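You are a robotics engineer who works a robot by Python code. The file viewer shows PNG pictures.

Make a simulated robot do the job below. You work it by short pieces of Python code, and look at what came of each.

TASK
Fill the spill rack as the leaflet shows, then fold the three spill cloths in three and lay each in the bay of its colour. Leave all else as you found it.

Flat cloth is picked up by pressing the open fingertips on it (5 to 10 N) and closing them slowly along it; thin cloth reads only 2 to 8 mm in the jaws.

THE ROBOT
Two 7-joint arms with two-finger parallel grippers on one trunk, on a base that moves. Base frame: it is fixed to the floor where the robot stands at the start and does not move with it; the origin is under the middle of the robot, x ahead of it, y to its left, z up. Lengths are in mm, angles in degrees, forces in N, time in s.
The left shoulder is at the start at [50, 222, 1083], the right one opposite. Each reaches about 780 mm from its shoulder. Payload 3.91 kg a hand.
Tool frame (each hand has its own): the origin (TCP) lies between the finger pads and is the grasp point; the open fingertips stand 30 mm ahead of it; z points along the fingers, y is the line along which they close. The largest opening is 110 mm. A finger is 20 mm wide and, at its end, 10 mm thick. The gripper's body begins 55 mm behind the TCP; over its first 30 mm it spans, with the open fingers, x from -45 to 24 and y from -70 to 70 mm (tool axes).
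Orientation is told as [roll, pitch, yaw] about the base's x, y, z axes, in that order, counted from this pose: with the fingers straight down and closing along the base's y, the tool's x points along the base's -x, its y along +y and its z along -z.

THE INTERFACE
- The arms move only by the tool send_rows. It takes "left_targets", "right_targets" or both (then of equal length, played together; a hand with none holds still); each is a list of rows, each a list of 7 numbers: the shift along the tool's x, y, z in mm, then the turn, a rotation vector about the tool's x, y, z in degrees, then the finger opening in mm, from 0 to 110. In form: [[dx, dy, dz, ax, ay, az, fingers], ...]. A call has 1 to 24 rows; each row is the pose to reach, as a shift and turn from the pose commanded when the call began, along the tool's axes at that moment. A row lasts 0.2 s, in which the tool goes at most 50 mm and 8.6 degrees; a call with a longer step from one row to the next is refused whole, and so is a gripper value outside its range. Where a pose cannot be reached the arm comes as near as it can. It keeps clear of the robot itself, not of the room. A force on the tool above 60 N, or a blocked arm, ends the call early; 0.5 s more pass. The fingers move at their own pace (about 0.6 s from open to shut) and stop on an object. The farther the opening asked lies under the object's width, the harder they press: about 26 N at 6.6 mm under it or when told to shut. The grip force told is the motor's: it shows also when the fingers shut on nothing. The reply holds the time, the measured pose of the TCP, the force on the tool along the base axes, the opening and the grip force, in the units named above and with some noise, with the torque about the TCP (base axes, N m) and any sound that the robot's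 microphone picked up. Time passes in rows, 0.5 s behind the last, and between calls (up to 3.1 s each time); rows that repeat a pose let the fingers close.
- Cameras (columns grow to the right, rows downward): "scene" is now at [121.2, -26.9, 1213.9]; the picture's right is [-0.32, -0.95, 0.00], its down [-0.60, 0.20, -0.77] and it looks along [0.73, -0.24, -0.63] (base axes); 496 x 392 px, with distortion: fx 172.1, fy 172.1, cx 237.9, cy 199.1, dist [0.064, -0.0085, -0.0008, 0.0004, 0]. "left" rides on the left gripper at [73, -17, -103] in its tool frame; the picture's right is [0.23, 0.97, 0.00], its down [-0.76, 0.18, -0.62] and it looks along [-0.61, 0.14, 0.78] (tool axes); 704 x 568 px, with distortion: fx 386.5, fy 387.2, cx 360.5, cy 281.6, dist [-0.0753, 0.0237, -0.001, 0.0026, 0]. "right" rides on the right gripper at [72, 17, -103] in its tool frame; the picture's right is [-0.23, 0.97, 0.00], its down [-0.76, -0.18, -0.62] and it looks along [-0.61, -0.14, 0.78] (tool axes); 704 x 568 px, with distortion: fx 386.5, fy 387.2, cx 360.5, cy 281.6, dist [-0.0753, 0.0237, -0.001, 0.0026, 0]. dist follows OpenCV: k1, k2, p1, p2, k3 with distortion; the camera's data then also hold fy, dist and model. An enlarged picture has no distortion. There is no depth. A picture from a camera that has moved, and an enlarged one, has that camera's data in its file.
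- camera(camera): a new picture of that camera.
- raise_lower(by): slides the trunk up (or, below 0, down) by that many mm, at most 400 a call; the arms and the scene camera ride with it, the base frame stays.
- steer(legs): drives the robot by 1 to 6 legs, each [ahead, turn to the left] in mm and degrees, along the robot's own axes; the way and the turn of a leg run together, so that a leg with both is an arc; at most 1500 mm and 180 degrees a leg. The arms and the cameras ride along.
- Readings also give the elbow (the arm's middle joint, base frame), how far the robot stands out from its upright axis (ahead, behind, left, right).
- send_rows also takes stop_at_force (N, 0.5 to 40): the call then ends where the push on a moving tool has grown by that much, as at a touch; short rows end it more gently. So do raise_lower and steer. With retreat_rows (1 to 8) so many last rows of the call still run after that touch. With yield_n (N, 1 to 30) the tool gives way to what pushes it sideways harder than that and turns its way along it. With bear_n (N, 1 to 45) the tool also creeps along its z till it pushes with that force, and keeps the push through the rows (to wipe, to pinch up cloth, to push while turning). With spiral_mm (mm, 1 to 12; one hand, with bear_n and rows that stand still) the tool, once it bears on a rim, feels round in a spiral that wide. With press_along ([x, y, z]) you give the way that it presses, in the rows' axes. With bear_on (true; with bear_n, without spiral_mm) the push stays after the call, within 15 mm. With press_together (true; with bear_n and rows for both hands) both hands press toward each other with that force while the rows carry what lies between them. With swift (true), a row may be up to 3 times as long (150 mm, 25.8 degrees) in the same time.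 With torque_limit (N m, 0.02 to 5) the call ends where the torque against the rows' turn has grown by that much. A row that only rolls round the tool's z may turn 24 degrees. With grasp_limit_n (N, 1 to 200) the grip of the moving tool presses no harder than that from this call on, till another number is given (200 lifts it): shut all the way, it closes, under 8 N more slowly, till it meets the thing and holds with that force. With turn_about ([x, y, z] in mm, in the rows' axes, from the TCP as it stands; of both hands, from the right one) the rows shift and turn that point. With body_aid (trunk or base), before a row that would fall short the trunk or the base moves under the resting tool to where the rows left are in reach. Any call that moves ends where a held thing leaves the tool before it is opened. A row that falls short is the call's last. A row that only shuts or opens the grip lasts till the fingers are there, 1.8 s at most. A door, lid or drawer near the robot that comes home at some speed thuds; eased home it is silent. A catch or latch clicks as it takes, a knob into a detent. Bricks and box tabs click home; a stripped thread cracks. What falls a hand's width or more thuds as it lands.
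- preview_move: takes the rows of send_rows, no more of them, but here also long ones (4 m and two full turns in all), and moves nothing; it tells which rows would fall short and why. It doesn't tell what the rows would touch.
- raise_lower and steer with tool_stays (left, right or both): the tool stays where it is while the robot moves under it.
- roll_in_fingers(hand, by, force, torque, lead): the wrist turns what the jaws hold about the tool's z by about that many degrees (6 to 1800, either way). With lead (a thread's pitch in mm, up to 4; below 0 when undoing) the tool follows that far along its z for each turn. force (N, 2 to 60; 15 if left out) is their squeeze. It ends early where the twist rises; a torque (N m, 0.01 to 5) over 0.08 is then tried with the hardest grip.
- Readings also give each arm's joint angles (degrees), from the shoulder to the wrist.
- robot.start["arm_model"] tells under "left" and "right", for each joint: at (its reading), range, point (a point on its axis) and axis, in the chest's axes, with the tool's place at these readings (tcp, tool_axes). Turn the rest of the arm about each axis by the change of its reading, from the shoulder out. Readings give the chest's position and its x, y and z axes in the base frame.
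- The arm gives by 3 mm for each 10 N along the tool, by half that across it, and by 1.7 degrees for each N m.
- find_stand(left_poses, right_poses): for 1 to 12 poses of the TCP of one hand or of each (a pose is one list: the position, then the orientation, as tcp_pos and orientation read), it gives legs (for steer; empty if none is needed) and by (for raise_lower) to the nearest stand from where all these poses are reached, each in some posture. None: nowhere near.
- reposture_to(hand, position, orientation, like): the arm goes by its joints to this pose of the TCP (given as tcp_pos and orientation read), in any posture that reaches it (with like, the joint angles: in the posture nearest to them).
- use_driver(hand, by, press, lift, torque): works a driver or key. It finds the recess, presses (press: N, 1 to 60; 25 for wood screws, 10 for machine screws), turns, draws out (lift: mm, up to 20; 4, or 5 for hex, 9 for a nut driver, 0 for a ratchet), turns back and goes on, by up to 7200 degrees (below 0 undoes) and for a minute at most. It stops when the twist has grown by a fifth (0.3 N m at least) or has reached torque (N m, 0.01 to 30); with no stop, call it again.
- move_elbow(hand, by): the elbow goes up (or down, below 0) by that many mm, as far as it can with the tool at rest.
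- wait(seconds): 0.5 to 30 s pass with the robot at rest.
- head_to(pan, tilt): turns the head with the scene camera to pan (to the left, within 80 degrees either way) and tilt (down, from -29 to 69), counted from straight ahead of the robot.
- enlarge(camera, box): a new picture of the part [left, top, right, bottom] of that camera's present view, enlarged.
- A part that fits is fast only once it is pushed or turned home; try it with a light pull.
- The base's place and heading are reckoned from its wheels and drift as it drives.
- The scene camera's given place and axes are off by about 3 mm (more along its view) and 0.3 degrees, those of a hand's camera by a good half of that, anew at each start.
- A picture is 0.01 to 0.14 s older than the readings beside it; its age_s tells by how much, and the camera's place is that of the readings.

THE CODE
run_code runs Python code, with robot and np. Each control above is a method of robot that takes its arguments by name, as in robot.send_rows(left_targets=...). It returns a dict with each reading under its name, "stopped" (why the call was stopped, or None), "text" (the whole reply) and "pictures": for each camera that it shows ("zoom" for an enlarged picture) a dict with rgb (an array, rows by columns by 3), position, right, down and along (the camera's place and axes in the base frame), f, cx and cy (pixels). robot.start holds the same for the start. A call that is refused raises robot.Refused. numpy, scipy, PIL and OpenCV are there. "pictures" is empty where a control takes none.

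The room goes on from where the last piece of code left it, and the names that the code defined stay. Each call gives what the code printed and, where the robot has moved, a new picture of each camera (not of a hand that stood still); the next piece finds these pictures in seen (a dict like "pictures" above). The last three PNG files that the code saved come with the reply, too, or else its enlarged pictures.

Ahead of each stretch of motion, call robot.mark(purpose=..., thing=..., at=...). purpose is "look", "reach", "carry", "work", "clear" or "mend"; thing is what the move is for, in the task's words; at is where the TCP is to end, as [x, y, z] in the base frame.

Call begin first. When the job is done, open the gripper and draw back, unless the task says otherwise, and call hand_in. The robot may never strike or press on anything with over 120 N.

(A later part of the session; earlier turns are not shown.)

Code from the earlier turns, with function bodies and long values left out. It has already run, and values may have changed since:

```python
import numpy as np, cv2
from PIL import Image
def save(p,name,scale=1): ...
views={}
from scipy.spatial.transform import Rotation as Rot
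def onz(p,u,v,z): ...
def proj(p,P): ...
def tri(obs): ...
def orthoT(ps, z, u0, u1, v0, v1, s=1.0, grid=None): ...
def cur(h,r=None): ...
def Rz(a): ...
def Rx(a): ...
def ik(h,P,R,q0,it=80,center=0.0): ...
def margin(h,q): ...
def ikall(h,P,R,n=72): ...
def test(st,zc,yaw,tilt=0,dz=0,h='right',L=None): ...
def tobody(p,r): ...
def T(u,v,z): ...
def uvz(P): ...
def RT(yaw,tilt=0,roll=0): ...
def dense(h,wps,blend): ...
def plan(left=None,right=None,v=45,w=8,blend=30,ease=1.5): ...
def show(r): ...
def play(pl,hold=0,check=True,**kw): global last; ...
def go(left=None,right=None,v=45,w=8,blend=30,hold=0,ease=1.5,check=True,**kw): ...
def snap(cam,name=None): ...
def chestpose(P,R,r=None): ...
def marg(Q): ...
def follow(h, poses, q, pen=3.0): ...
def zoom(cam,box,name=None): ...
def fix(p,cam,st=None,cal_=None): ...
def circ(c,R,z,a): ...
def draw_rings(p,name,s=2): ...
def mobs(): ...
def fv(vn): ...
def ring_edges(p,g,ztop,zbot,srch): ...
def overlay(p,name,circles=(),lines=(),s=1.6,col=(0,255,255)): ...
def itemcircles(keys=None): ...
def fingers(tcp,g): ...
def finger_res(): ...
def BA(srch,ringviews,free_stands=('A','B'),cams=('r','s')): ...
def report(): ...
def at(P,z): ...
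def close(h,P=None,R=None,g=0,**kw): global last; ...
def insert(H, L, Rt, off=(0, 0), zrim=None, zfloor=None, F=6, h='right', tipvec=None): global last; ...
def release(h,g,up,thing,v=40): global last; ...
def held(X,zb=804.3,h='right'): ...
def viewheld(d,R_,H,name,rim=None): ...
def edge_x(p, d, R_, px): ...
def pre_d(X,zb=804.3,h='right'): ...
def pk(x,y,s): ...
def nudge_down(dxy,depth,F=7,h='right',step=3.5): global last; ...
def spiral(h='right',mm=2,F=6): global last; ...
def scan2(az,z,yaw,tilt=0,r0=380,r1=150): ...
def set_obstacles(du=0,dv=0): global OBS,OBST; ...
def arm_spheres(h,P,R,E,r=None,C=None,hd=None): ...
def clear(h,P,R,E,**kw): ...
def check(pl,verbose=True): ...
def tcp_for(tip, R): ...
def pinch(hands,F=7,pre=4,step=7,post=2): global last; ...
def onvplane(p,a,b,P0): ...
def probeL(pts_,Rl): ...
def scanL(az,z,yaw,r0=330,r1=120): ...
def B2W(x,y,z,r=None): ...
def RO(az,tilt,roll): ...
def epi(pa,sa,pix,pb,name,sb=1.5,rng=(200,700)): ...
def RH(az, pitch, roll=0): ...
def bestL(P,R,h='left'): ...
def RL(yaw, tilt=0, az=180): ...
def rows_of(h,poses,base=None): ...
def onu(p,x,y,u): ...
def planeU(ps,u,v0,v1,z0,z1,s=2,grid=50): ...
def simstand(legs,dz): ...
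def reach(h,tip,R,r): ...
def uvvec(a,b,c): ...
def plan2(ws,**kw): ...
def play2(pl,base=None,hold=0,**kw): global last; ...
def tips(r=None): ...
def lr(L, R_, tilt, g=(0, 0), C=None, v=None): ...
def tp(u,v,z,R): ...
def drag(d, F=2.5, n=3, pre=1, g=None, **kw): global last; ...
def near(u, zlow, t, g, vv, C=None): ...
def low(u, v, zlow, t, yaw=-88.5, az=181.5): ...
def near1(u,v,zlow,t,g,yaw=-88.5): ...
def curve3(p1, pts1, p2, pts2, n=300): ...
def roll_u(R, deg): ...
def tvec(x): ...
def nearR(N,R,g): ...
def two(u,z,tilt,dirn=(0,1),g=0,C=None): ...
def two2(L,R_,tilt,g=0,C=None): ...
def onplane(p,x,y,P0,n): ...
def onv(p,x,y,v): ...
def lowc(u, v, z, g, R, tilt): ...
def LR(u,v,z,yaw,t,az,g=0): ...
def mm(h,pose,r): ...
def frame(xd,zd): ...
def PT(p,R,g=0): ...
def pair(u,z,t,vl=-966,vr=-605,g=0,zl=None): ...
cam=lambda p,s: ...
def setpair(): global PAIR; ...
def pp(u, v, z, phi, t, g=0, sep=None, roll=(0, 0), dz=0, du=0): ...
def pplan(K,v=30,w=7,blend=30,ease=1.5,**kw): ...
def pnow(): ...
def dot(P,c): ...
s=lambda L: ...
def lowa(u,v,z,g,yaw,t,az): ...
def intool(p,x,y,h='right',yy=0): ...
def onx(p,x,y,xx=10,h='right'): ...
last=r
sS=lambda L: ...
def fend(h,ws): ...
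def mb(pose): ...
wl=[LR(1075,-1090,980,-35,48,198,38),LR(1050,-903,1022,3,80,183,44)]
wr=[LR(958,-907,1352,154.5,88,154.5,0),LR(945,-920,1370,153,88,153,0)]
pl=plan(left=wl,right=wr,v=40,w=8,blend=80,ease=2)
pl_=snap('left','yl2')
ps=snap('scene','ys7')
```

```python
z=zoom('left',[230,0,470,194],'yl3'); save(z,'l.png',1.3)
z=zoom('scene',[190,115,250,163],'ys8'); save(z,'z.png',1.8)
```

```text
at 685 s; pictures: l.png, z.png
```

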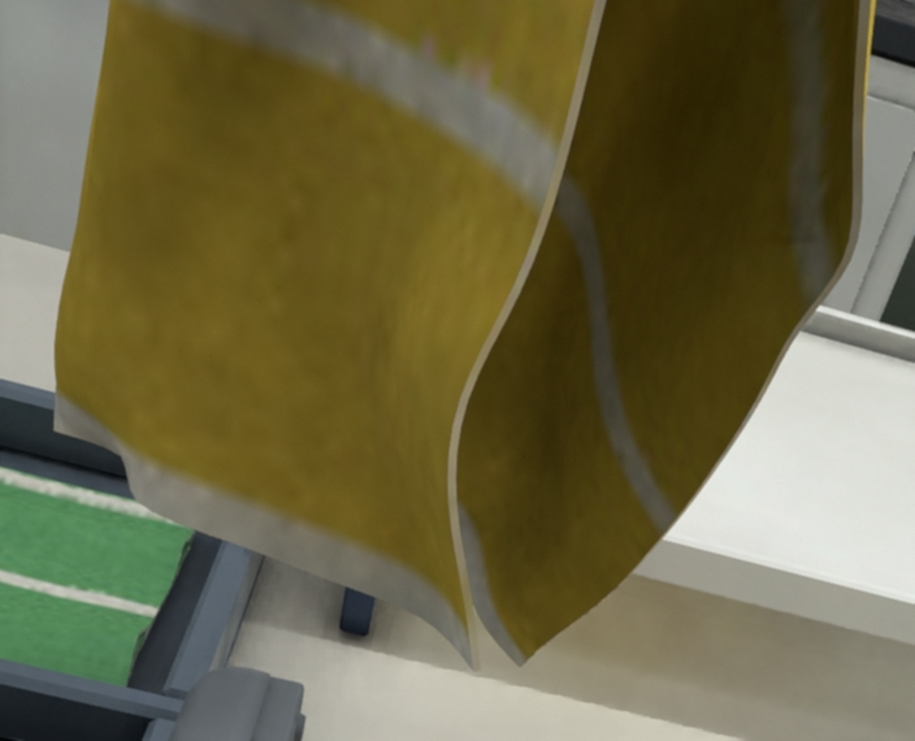

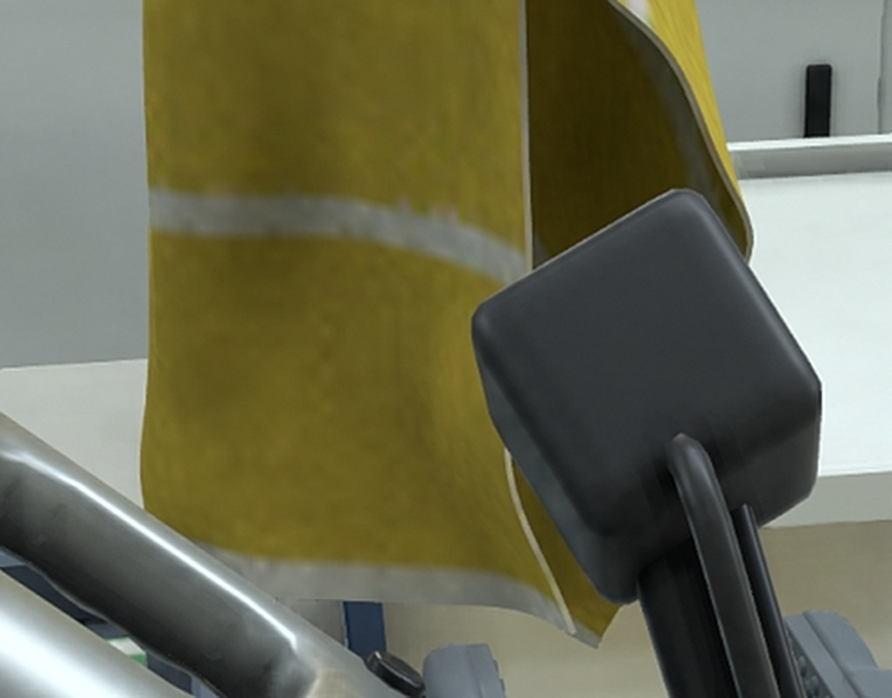

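```python
L3=fix(views['yl3'],'l'); S8=fix(views['ys8'],'s'); S6=fix(views['ys6'],'s')
t0=T(990.4,-875.4,1306.4); t1=T(944.7,-918.8,1368.6)
P0,R0_=views['yr6']['tcp']
Zr=Rz(-5.0)
S6m=dict(S6); S6m['position']=t1+Zr@(np.array(S6['position'])-t0)
for k in ('right','down','along'): S6m[k]=Zr@np.array(S6[k])
feat={'corner':((475,670),(574,636),(527,591)),'st5':((553,180),(528,275),(512,350)),'bend':((452,470),(510,460),(492,470))}
for nm,(a,b,c) in feat.items():
    X,e=tri([(L3,*pk(*a,1.3)),(S8,*pk(*b,1.8)),(S6m,*pk(*c,1.8))]); print(nm,uvz(X),e)
    X,e=tri([(L3,*pk(*a,1.3)),(S8,*pk(*b,1.8))]); print('  2cam',uvz(X),e)
X,e=tri([(L3,*pk(522,666,1.3)),(S8,*pk(597,648,1.8))]); print('c3',uvz(X),e)
for u in (1010,1000,990,980):
    a=uvz(onplane(L3,*pk(475,670,1.3),T(u,0,0),uvvec(1,0,0))); b=uvz(onplane(L3,*pk(553,180,1.3),T(u-5,0,0),uvvec(1,0,0))); print(u,a,b,np.linalg.norm(a-b).round(1))
print('hem'); 
for x in curve3(L3,s([(475,670),(450,640),(420,612),(370,590),(300,566),(200,533),(140,503)]),S6m,sS([(527,591),(495,577),(460,570),(400,571),(340,574),(290,575),(268,568),(240,548),(176,545)])): print(x)
print('st5')
for x in curve3(L3,s([(553,180),(500,140),(430,98),(350,55),(250,18)]),S6m,sS([(512,350),(460,325),(410,308),(350,299),(280,303),(230,305),(190,298)])): print(x)
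```

```text
corner [ 998.1 -907.1 1006. ] [2.6, 2.8, 1.0]
  2cam [ 957.9 -905.2  981.7] [2.0, 2.0]
st5 [ 996.9 -912.2 1067.9] [1.1, 1.8, 0.9]
  2cam [1019.4 -913.1 1075.1] [0.3, 0.3]
bend [ 993.9 -915.7 1035. ] [1.8, 1.0, 2.7]
  2cam [1007.3 -916.8 1040.1] [0.1, 0.1]
c3 [ 839.1 -889.7  910.9] [1.4, 1.4]
1010 [1010.  -908.6 1016.5] [1005.  -912.8 1071.1] 55.0
1000 [1000.  -908.3 1010.1] [ 995.  -912.7 1068.3] 58.6
990 [ 990.  -907.9 1003.6] [ 985.  -912.6 1065.5] 62.3
980 [ 980.  -907.6  997.2] [ 975.  -912.6 1062.6] 65.8
hem
([983.6, -907.8, 999.3], 0.2, 23)
([1000.4, -912.8, 1013.2], 0.6, 23)
([1010.1, -917.3, 1022.0], 0.6, 29)
([1045.3, -921.4, 1044.8], 0.0, 0)
([1004.8, -933.0, 1021.6], 0.0, 92)
([1001.5, -946.5, 1020.6], 0.0, 145)
([1008.7, -952.4, 1026.8], 0.0, 162)
st5
([994.8, -912.7, 1068.3], 0.0, 5)
([981.7, -919.5, 1066.9], 0.0, 53)
([970.5, -929.0, 1066.1], 0.0, 106)
([966.3, -939.6, 1066.9], 0.0, 154)
([966.1, -951.9, 1067.6], 0.0, 205)
at 685 s; pictures: none, as the robot has not moved
```

```python
w=[LR(986,-913,1012,5,84,185,44)]
robot.mark(purpose='reach',thing='yellow cloth second corner',at=w[-1][0].round().tolist())
pl=plan(left=w,v=22,w=6); check(pl)
r=play2(pl); print(tips(),last['left_joint angles'])
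z=zoom('left',[260,50,500,244],'yl4'); save(z,'l.png',1.3)
```

```text
left rows 5 clear (145, 'bays', 'body') row 5 margin 11 end q [110.0, -4.0, -120.0, 104.0, -153.0, 97.0, 125.0] elbow [ 1189.6 -1136.7  1190.5]
t686.1 | L [1016.4, -911.1, 1015.8] ori [-0.7, 84.0, 4.1] F [0.1, -0.2, -0.2] g 43.6/0N | R [971.3, -932.5, 1369.5] ori [-9.7, -88.2, 162.5] F [-0.2, -0.1, -0.1] g 2.6/9N  ["left joints allow a turn about the tool's z of: [70.0, -50.0]", 'stops so far: 1']
{'left': [986.6, -913.6, 1012.7], 'right': [944.7, -918.8, 1368.6]} [114.4, -6.7, -123.8, 104.1, -148.5, 94.8, 130.0]
at 686 s; pictures: scene, left, l.png
```

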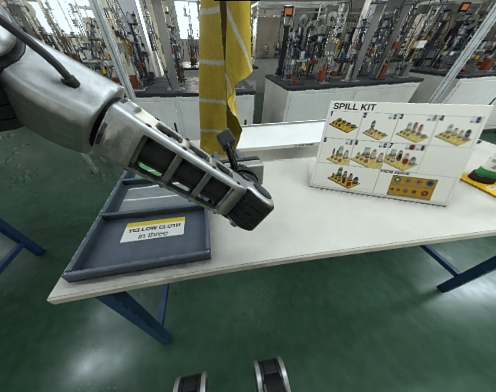

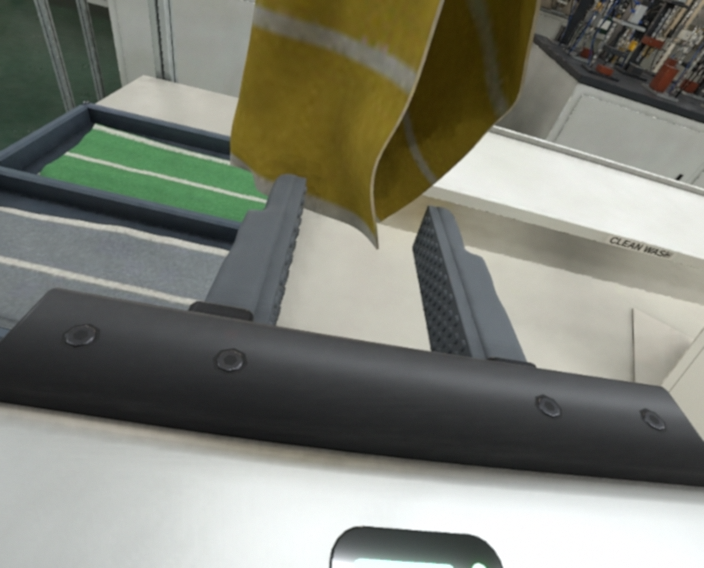

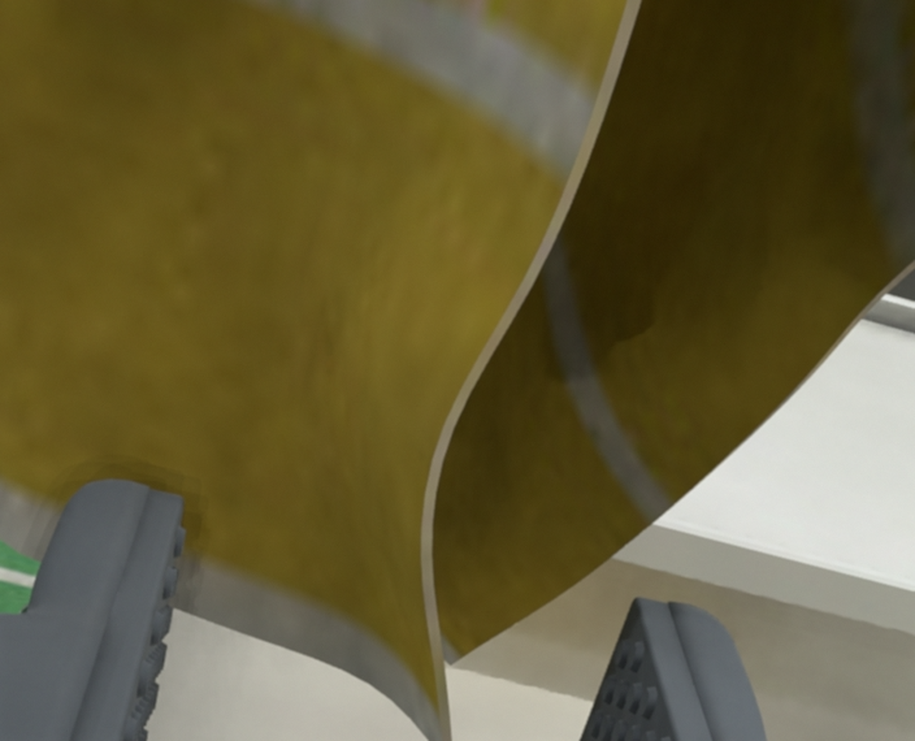

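```python
z=zoom('left',[270,70,510,264],'yl5'); save(z,'l.png',1.3)
L4=fix(views['yl4'],'l'); Lf=fix(snap('left'),'l')
X,e=tri([(L3,*pk(475,670,1.3)),(Lf,377.5,248)]); print('corner',uvz(X),e)
X,e=tri([(L3,*pk(553,180,1.3)),(L4,*pk(585,145,1.3))]); print('st5',uvz(X),e)
X,e=tri([(L3,*pk(478,72,1.3)),(L4,*pk(478,5,1.3))]); print('st5 mark',uvz(X),e)
```

```text
corner [1005.5 -907.7 1014.3] [1.0, 1.0]
st5 [1018.7 -912.8 1074.2] [0.8, 0.8]
st5 mark [1006.7 -921.5 1077.5] [1.3, 1.3]
at 686 s; pictures: l.png
```

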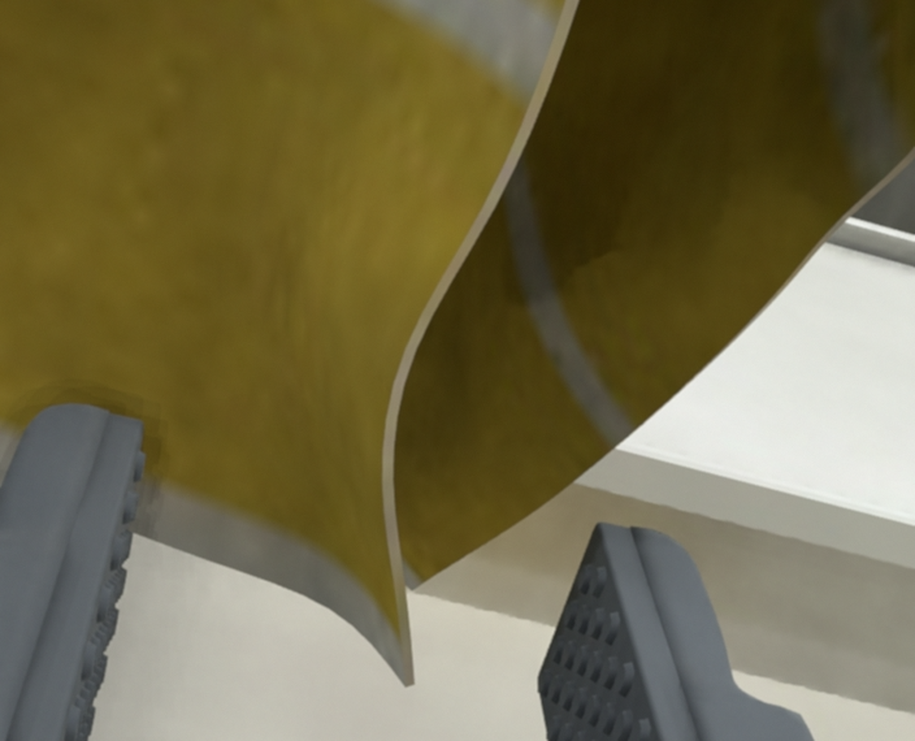

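```python
z=zoom('left',[270,40,530,250],'yl6'); save(z,'l.png',1.3); L6=fix(z,'l')
z=zoom('scene',[190,100,260,165],'ys9'); save(z,'z.png',1.8); S9=fix(z,'s')
L5=fix(views['yl5'],'l')
for nm,p,px in [('L3',L3,pk(475,670,1.3)),('L5',L5,pk(410,686,1.3)),('S8',S8,pk(574,636,1.8)),('S6m',S6m,pk(527,591,1.8))]:
    print(nm,uvz(p['position']),[uvz(onplane(p,*px,T(u,0,0),uvvec(1,0,0))).tolist() for u in (1010,1000,990,980)])
for nm,p,px in [('L3',L3,pk(553,180,1.3)),('L4',L4,pk(585,145,1.3)),('S8',S8,pk(528,275,1.8)),('S6m',S6m,pk(512,350,1.8))]:
    print(nm,[uvz(onplane(p,*px,T(u,0,0),uvvec(1,0,0))).tolist() for u in (1010,1000,990,980)])
```

```text
L3 [1166.7 -913.9 1117. ] [[1010.0, -908.6, 1016.5], [1000.0, -908.3, 1010.1], [990.0, -907.9, 1003.6], [980.0, -907.6, 997.2]]
L5 [1113.2 -920.7 1099.2] [[1010.0, -907.3, 1018.1], [1000.0, -906.0, 1010.2], [990.0, -904.7, 1002.4], [980.0, -903.4, 994.5]]
S8 [1396.3 -938.8 1225.5] [[1010.0, -907.7, 1009.5], [1000.0, -906.9, 1003.9], [990.0, -906.1, 998.3], [980.0, -905.3, 992.7]]
S6m [ 1343.5 -1017.4  1287.3] [[1010.0, -910.0, 1016.1], [1000.0, -906.8, 1008.0], [990.0, -903.6, 999.8], [980.0, -900.4, 991.7]]
L3 [[1010.0, -912.8, 1072.6], [1000.0, -912.7, 1069.7], [990.0, -912.7, 1066.9], [980.0, -912.6, 1064.1]]
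L4 [[1010.0, -911.9, 1071.0], [1000.0, -911.0, 1068.3], [990.0, -910.2, 1065.6], [980.0, -909.3, 1062.8]]
S8 [[1010.0, -912.7, 1071.2], [1000.0, -912.1, 1067.2], [990.0, -911.4, 1063.2], [980.0, -910.7, 1059.2]]
S6m [[1010.0, -916.1, 1077.2], [1000.0, -913.1, 1070.8], [990.0, -910.1, 1064.5], [980.0, -907.0, 1058.2]]
at 686 s; pictures: l.png, z.png
```

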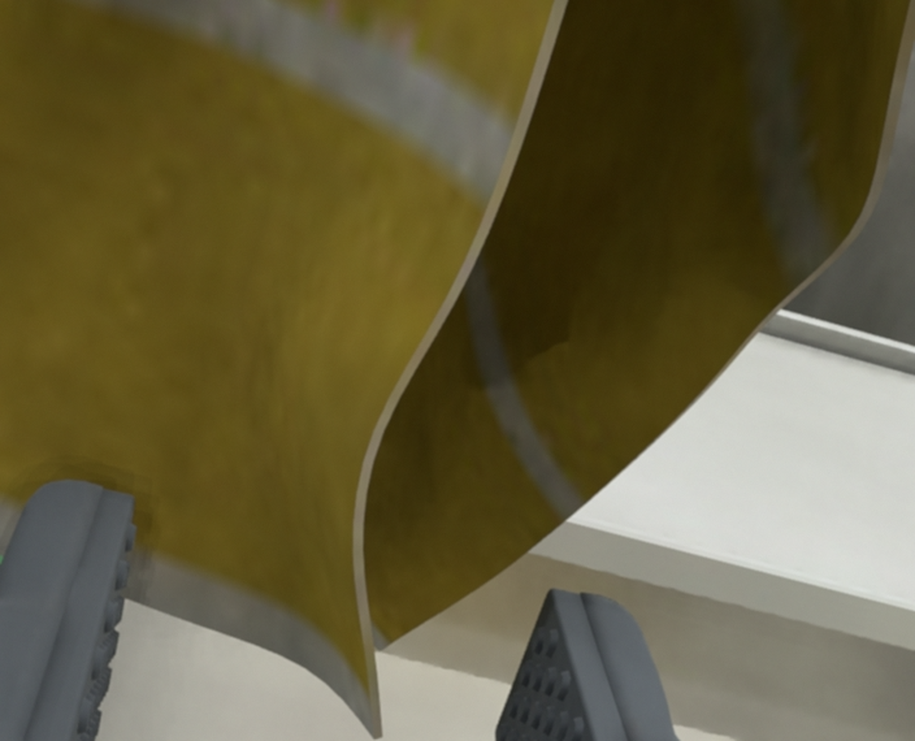

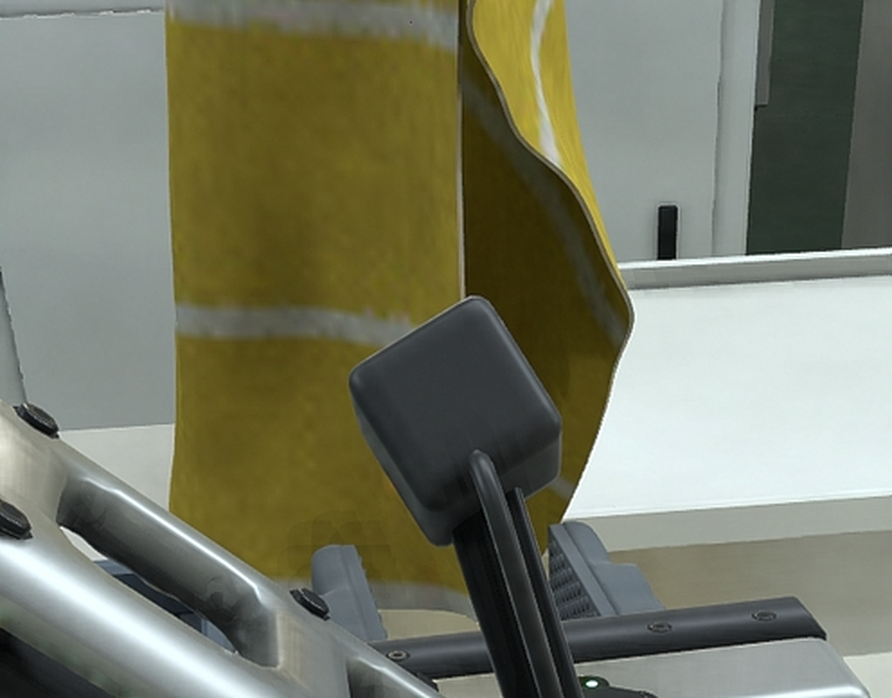

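```python
P,R=cur('left')
F=np.array([P+R@np.array([10,y,32]) for y in (-22.5,22.5)]); print([uvz(f) for f in F])
for nm,p,obs,sc in [('S9',S9,[(355,546),(552,522)],1.8),('L6',L6,[(133,495),(553,590)],1.3)]:
    q=proj(p,F); print(nm,((q+.5)*sc-.5).round(1).tolist(),obs)
    for f,o in zip(F,obs): print('   ',(uvz(onplane(p,*pk(*o,sc),f,uvvec(1,0,0)))-uvz(f)).round(1))
```

```text
[array([ 985.5, -936.3, 1022.4]), array([ 981.7, -891.4, 1022.4])]
S9 [[350.4, 535.7], [541.6, 517.1]] [(355, 546), (552, 522)]
    [ 0.   0.9 -2.6]
    [ 0.   2.4 -1.4]
L6 [[149.9, 505.5], [540.5, 590.3]] [(133, 495), (553, 590)]
    [ 0.  -2.   0.7]
    [0.  1.3 0.4]
at 686 s; pictures: none, as the robot has not moved
```

```python
w=[LR(978,-916,1011.5,6,86,186,44),LR(969,-917,1010.5,7,87,187,40),LR(968,-917,1010.5,7,87,187,28),LR(968,-916.5,1010.5,7,87,187,16),LR(968,-916,1010.5,7,87,187,6),LR(968,-916,1010.5,7,87,187,0)]
robot.mark(purpose='reach',thing='yellow cloth second corner',at=w[-1][0].round().tolist())
r=play2({'left':w},hold=1); print(tips(),last['left_joint angles'])
z=zoom('left',[260,50,500,244],'yl7'); save(z,'l.png',1.3)
```

```text
t688.3 | L [997.8, -913.5, 1011.7] ori [1.0, 86.8, 8.2] F [-0.1, 0.4, 0.4] g 1.5/26N | R [971.3, -932.4, 1369.5] ori [-9.7, -88.2, 162.4] F [1.0, 0.5, -0.2] g 2.6/8N  ["left joints allow a turn about the tool's z of: [70.0, -50.0]", 'stops so far: 1']
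{'left': [968.0, -917.3, 1010.0], 'right': [944.7, -918.7, 1368.6]} [112.2, -8.3, -125.9, 98.9, -150.3, 95.1, 130.3]
at 689 s; pictures: scene, left, l.png
```

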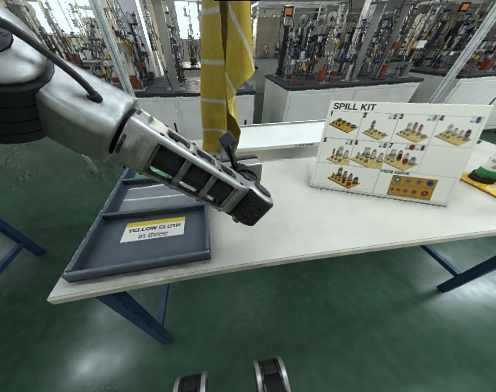

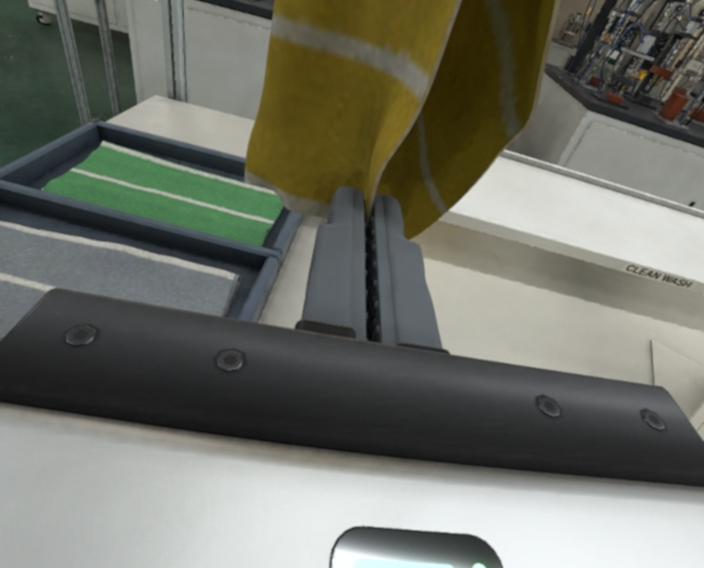

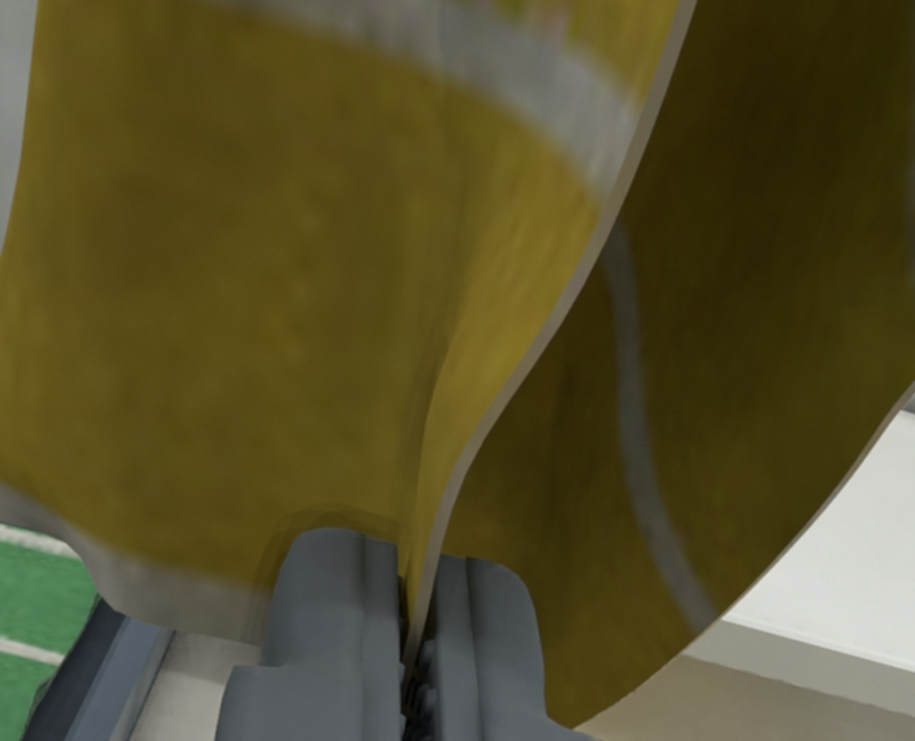

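```python
def spread(x0=915,vl=-954,sep=357,zf=1100):
    ws=[]
    for k in (0.2,0.4,0.6,0.8,1.0):
        th=np.radians(90*k); e=np.array([-0.065*(1-k),np.sin(th),np.cos(th)]); e/=np.linalg.norm(e)
        pL=np.array([968+(x0-968)*k,-917+(vl+917)*k,1010+(zf-1010)*np.sin(np.pi/2*k)])
        s_=sep-12*np.sin(np.pi*k)
        dn=np.cross(e,[1.,0,0]); dn=-dn if dn[2]>0 else dn      # across the edge, downward
        if k<1e-3: dn=np.array([0,1.,0])
        pl_=np.radians(-7*(1-k)+55*k); pr_=np.radians(27*(1-k)+55*k)
        hl=np.array([-1.,0,0])*np.cos(pl_)+dn*np.sin(pl_); hr=np.array([-1.,0,0])*np.cos(pr_)+dn*np.sin(pr_)
        ws.append({'left':PT(pL,frame(e,hl)),'right':PT(pL+s_*e,frame(-e,hr))})
    return ws
ws=spread(); pl=plan2(ws,v=36,w=7,blend=40,ease=2.5); check(pl)
print([round(float(np.linalg.norm(a[0]+30*a[1][:,2]-b[0]-30*b[1][:,2]))) for a,b in zip(pl['left'],pl['right'])])
print(robot.preview_move(left_targets=rows_of('left',pl['left']),right_targets=rows_of('right',pl['right']))['text'][:500])
e_=pair(915,1100,35,-954,-597); print([np.degrees(Rot.from_matrix(e_[h][1].T@ws[-1][h][1]).magnitude()) for h in e_])
for h,po in (('left',LR(1159,-839,803,0,4,180,34)),('right',LR(926,-839,803,180,3,180,34))): print(h,mm(h,po,last))
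```

```text
left rows 18 clear (141, 'bays', 'body') row 1 margin 4 end q [133.0, -0.0, -126.0, 65.0, -66.0, 62.0, -34.0] elbow [ 1244.6 -1158.3  1294. ]
right rows 18 clear (204, 'leaflet', 'body') row 18 margin 18 end q [123.0, 53.0, -107.0, 77.0, -87.0, 72.0, -66.0] elbow [1303.4 -504.2 1203.1]
[357, 352, 349, 347, 345, 343, 342, 342, 341, 342, 342, 343, 345, 347, 348, 351, 355, 357]
every row is in reach
[np.float64(1.6012533632905636e-14), np.float64(1.3500211359777248e-14)]
left (455, 18, 91)
right (549, 29, -143)
at 690 s; pictures: scene
```

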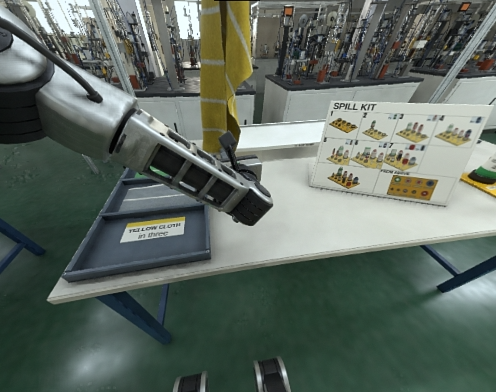

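```python
robot.mark(purpose='work',thing='yellow cloth (spread)',at=ws[-1]['right'][0].round().tolist())
r=play2(pl); print(tips(),last['left_joint angles'],last['right_joint angles'])
```

```text
t694.5 | L [933.3, -953.2, 1125.9] ori [-35.2, 0.0, -89.7] F [-0.5, 0.4, 0.4] g 1.5/26N | R [931.8, -599.0, 1126.1] ori [35.1, 0.1, 90.2] F [-0.4, -1.5, -0.1] g 2.6/9N  ["left joints allow a turn about the tool's z of: [140.0, -210.0]", "right joints allow a turn about the tool's z of: [240.0, -100.0]", 'stops so far: 1']
{'left': [916.0, -953.3, 1101.4], 'right': [914.6, -599.1, 1101.6]} [130.1, 1.9, -120.2, 65.5, -71.7, 65.5, -31.7] [124.3, 52.6, -108.2, 77.0, -86.0, 71.3, -66.2]
at 695 s; pictures: scene, right, left
```

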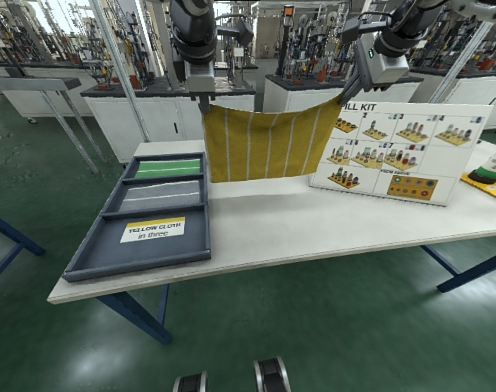

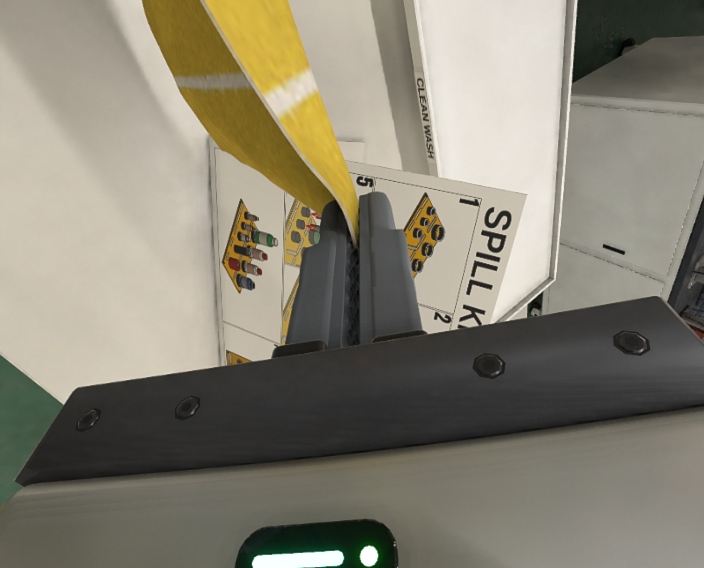

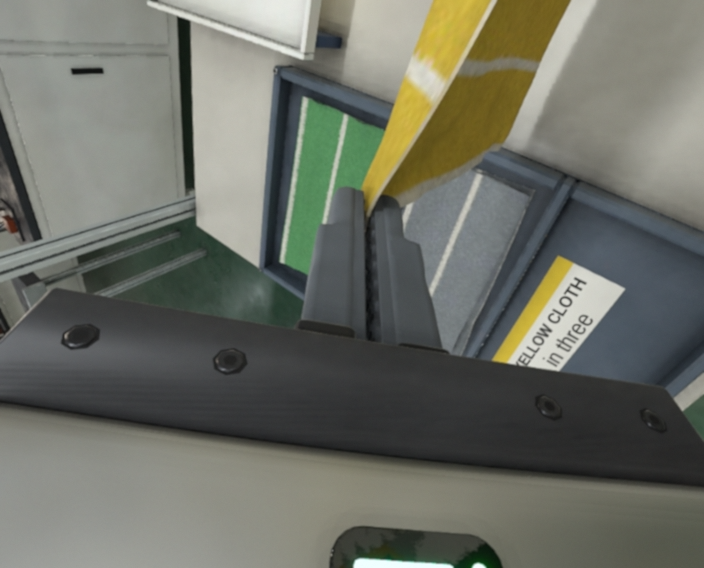

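```python
ps=snap('scene','ys10'); save(ps,'s.png',2)
save(snap('left'),'l.png'); save(snap('right'),'r.png')
```

```text
at 696 s; pictures: s.png, l.png, r.png
```

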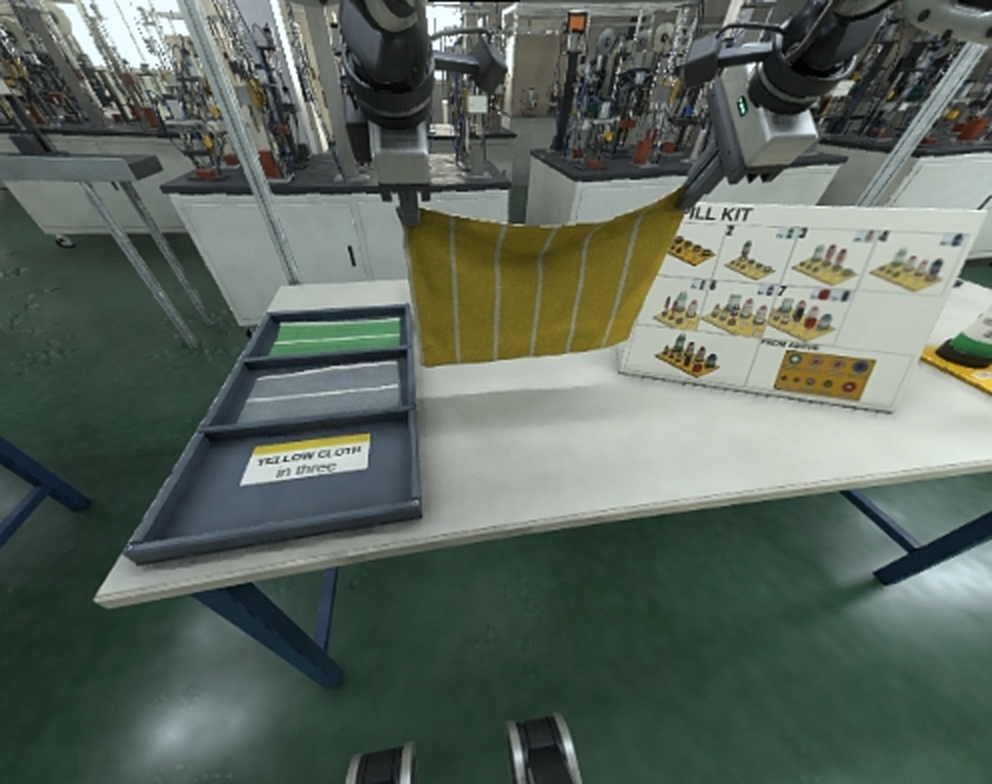

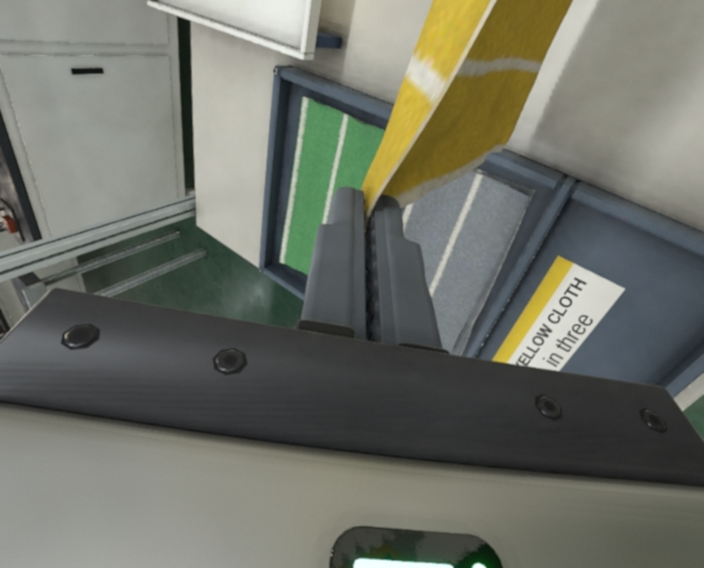

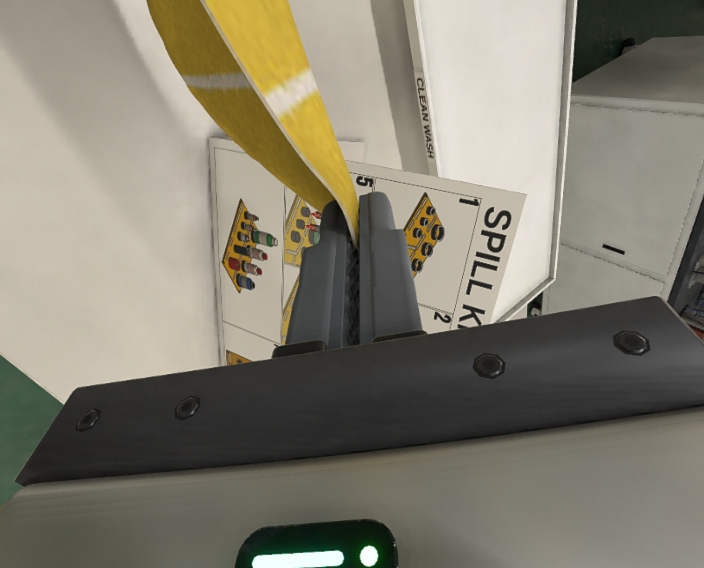

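```python
z=zoom('scene',[190,80,360,200],'ys11'); save(z,'z.png',2); S11=fix(z,'s')
zl=zoom('left',[430,60,570,173],'yl8'); save(zl,'l.png'); L8=fix(zl,'l')
zr=zoom('right',[130,0,330,161],'yr8'); save(zr,'r.png'); R8=fix(zr,'r')
```

```text
at 696 s; pictures: z.png, l.png, r.png
```

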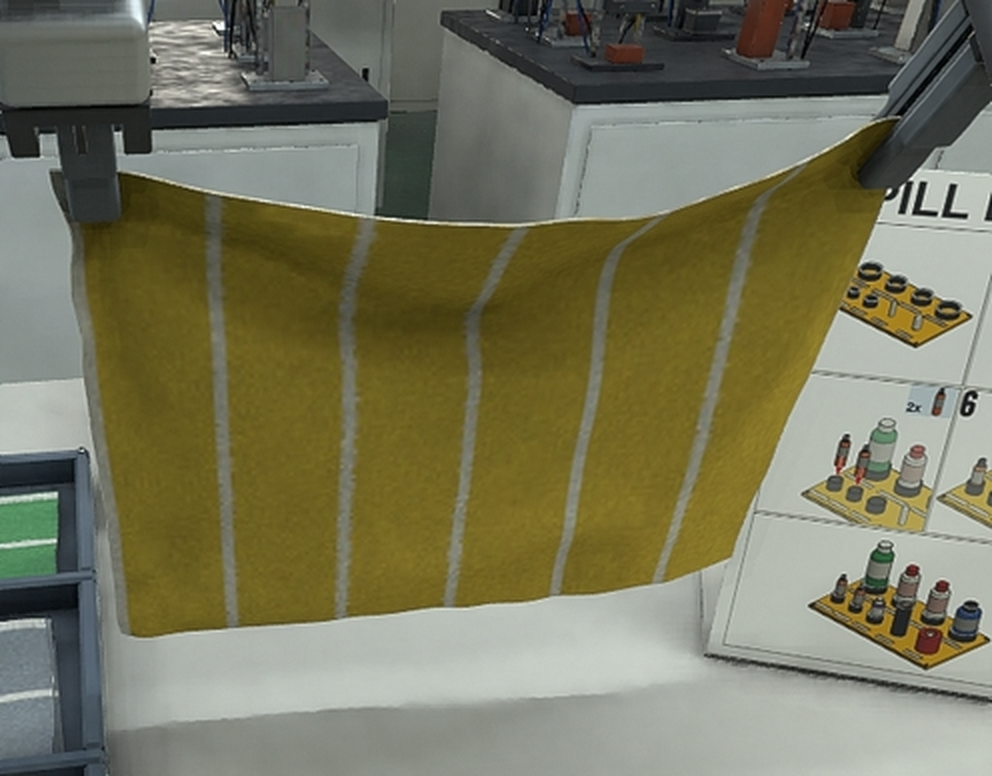

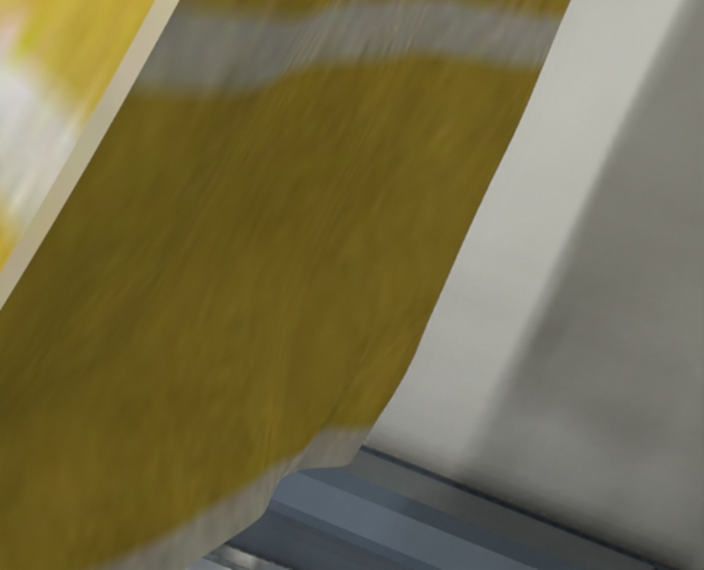

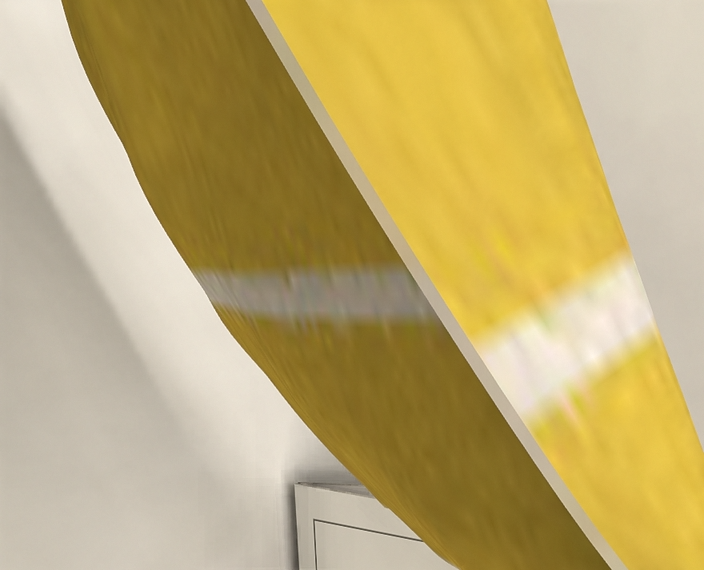

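```python
print('L bottom',*[ (uvz(X),e) for X,e in [tri([(S11,*pk(122,634,2)),(L8,350,465)])]])
print('st5 bottom',*[ (uvz(X),e) for X,e in [tri([(S11,*pk(232,627,2)),(L8,555,40)])]])
print('st1 bottom',*[ (uvz(X),e) for X,e in [tri([(S11,*pk(659,583,2)),(R8,202,288)])]])
print('R bottom',*[ (uvz(X),e) for X,e in [tri([(S11,*pk(731,557,2)),(R8,387,507)])]])
print('leaflet foot',uvz(onz(R8,296,484,802)),uvz(onz(S11,*pk(706,655,2),802)),uvz(onz(S11,*pk(980,700,2),802)))
print('bay wall',uvz(onz(L8,365,448,801)),uvz(onz(L8,700,560,801)))
for px in [(52,172),(122,172),(213,196),(367,219),(517,228),(657,216),(800,166),(888,119)]:
    print(px,[uvz(onplane(S11,*pk(*px,2),T(u,0,0),uvvec(1,0,0))).tolist() for u in (930,945)])
```

```text
L bottom (array([ 909.8, -967. ,  866.8]), [2.0, 2.0])
st5 bottom (array([ 909.5, -900.5,  864.5]), [0.6, 0.6])
st1 bottom (array([ 912.4, -642.6,  874.8]), [1.1, 1.1])
R bottom (array([ 892.5, -585.8,  875.5]), [0.2, 0.2])
leaflet foot [ 897.3 -583.4  802. ] [ 898.  -583.3  802. ] [ 965.2 -430.3  802. ]
bay wall [ 897.9 -981.1  801. ] [ 967.2 -976.   801. ]
(52, 172) [[930.0, -968.4, 1113.5], [945.0, -967.5, 1117.1]]
(122, 172) [[930.0, -940.5, 1112.7], [945.0, -940.4, 1116.3]]
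(213, 196) [[930.0, -903.8, 1102.5], [945.0, -905.0, 1106.5]]
(367, 219) [[930.0, -837.8, 1091.3], [945.0, -841.0, 1095.6]]
(517, 228) [[930.0, -769.9, 1085.2], [945.0, -775.3, 1089.7]]
(657, 216) [[930.0, -705.7, 1087.9], [945.0, -713.2, 1092.4]]
(800, 166) [[930.0, -644.3, 1106.3], [945.0, -653.7, 1110.1]]
(888, 119) [[930.0, -609.9, 1123.6], [945.0, -620.5, 1126.9]]
at 696 s; pictures: none, as the robot has not moved
```

```python
Sf=fix(snap('scene'),'s')
im=orthoT(Sf,801,860,1240,-1020,-520,s=2,grid=50); Image.fromarray(im).save('o.png')
x0=922
K=[(x0,1056,35,0),(x0+2,1040,35,0),(x0+28,1022,33,0.5),(x0+108,945,28,2),(x0+203,849,22,4),(x0+227,824,20,4)]
ws=[pair(u,z,t,-955+dv,-594+dv,0,z+1) for u,z,t,dv in K]
pl=plan2(ws,v=24,w=7,blend=15,ease=2); check(pl)
print(robot.preview_move(left_targets=rows_of('left',pl['left']),right_targets=rows_of('right',pl['right']))['text'][:500])
```

```text
left rows 17 clear (65, 'bays', 'body') row 17 margin 22 end q [114.0, 3.0, -125.0, 117.0, -103.0, 57.0, 26.0] elbow [ 1194.8 -1174.4  1212.2]
right rows 17 clear (182, 'leaflet', 'body') row 3 margin 5 end q [110.0, 92.0, -126.0, 128.0, -114.0, 63.0, -47.0] elbow [1457.4 -431.6 1093.1]
every row is in reach
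at 696 s; pictures: scene, o.png
```

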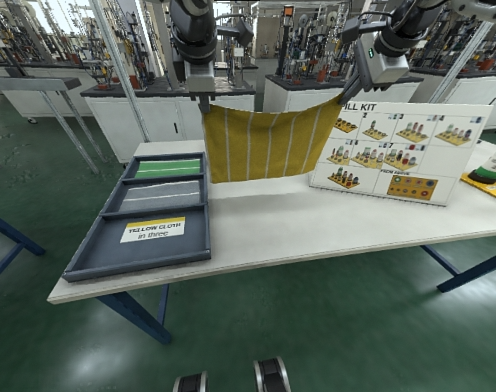

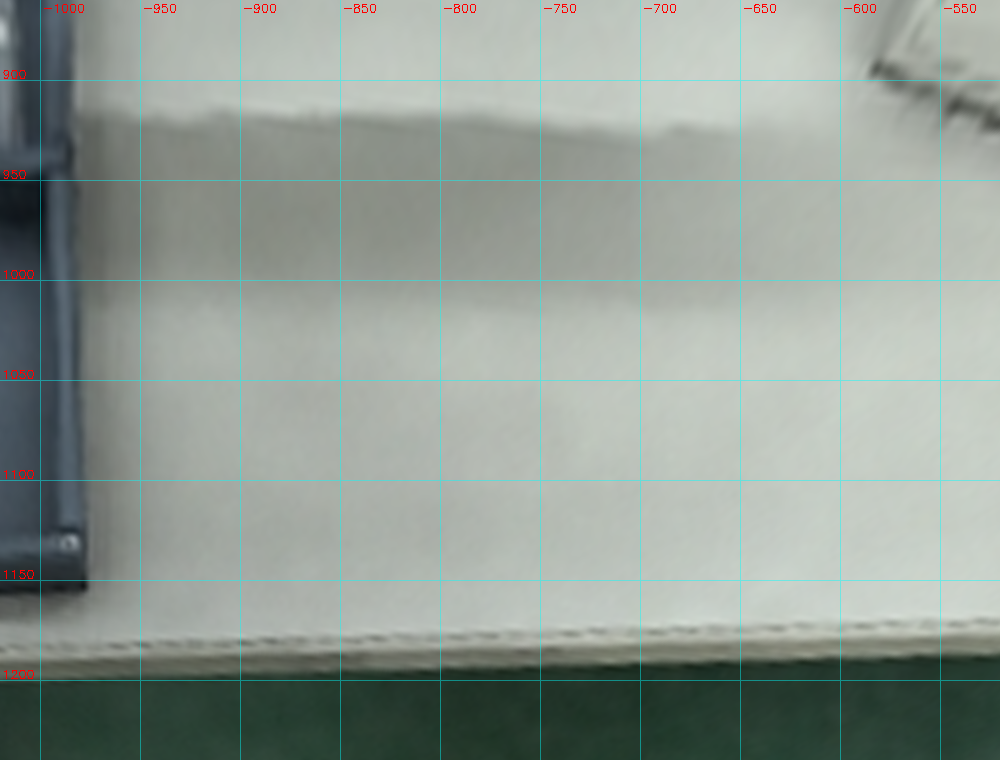

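```python
x0=917
K=[(x0,1056,35,0),(x0+2,1040,35,0),(x0+28,1022,33,0.5),(x0+108,945,28,2),(x0+203,849,22,3),(x0+227,824,20,3)]
ws=[pair(u,z,t,-958+dv,-597+dv,0,z+1) for u,z,t,dv in K]
pl=plan2(ws,v=24,w=7,blend=15,ease=2)
robot.mark(purpose='work',thing='yellow cloth (lay flat)',at=ws[-1]['right'][0].round().tolist())
r=play2(pl); print(tips(),last['left_joint angles'],last['right_joint angles'])
Sf=fix(snap('scene'),'s'); im=orthoT(Sf,803,860,1240,-1020,-520,s=2,grid=50); Image.fromarray(im).save('o.png')
```

```text
t699.8 | L [1153.4, -957.4, 853.0] ori [-19.9, -0.3, -90.5] F [-0.1, 0.5, -0.2] g 1.5/26N | R [1152.9, -594.1, 851.4] ori [20.1, 0.2, 90.0] F [-1.0, -0.5, -0.3] g 2.6/8N  ["left joints allow a turn about the tool's z of: [200.0, -150.0]", "right joints allow a turn about the tool's z of: [210.0, -120.0]", 'stops so far: 1']
{'left': [1143.2, -957.5, 824.8], 'right': [1142.6, -594.2, 823.2]} [123.3, -3.0, -133.2, 117.1, -98.4, 45.2, 27.7] [106.5, 89.4, -122.5, 127.3, -113.8, 62.0, -45.9]
at 700 s; pictures: scene, right, left, o.png
```

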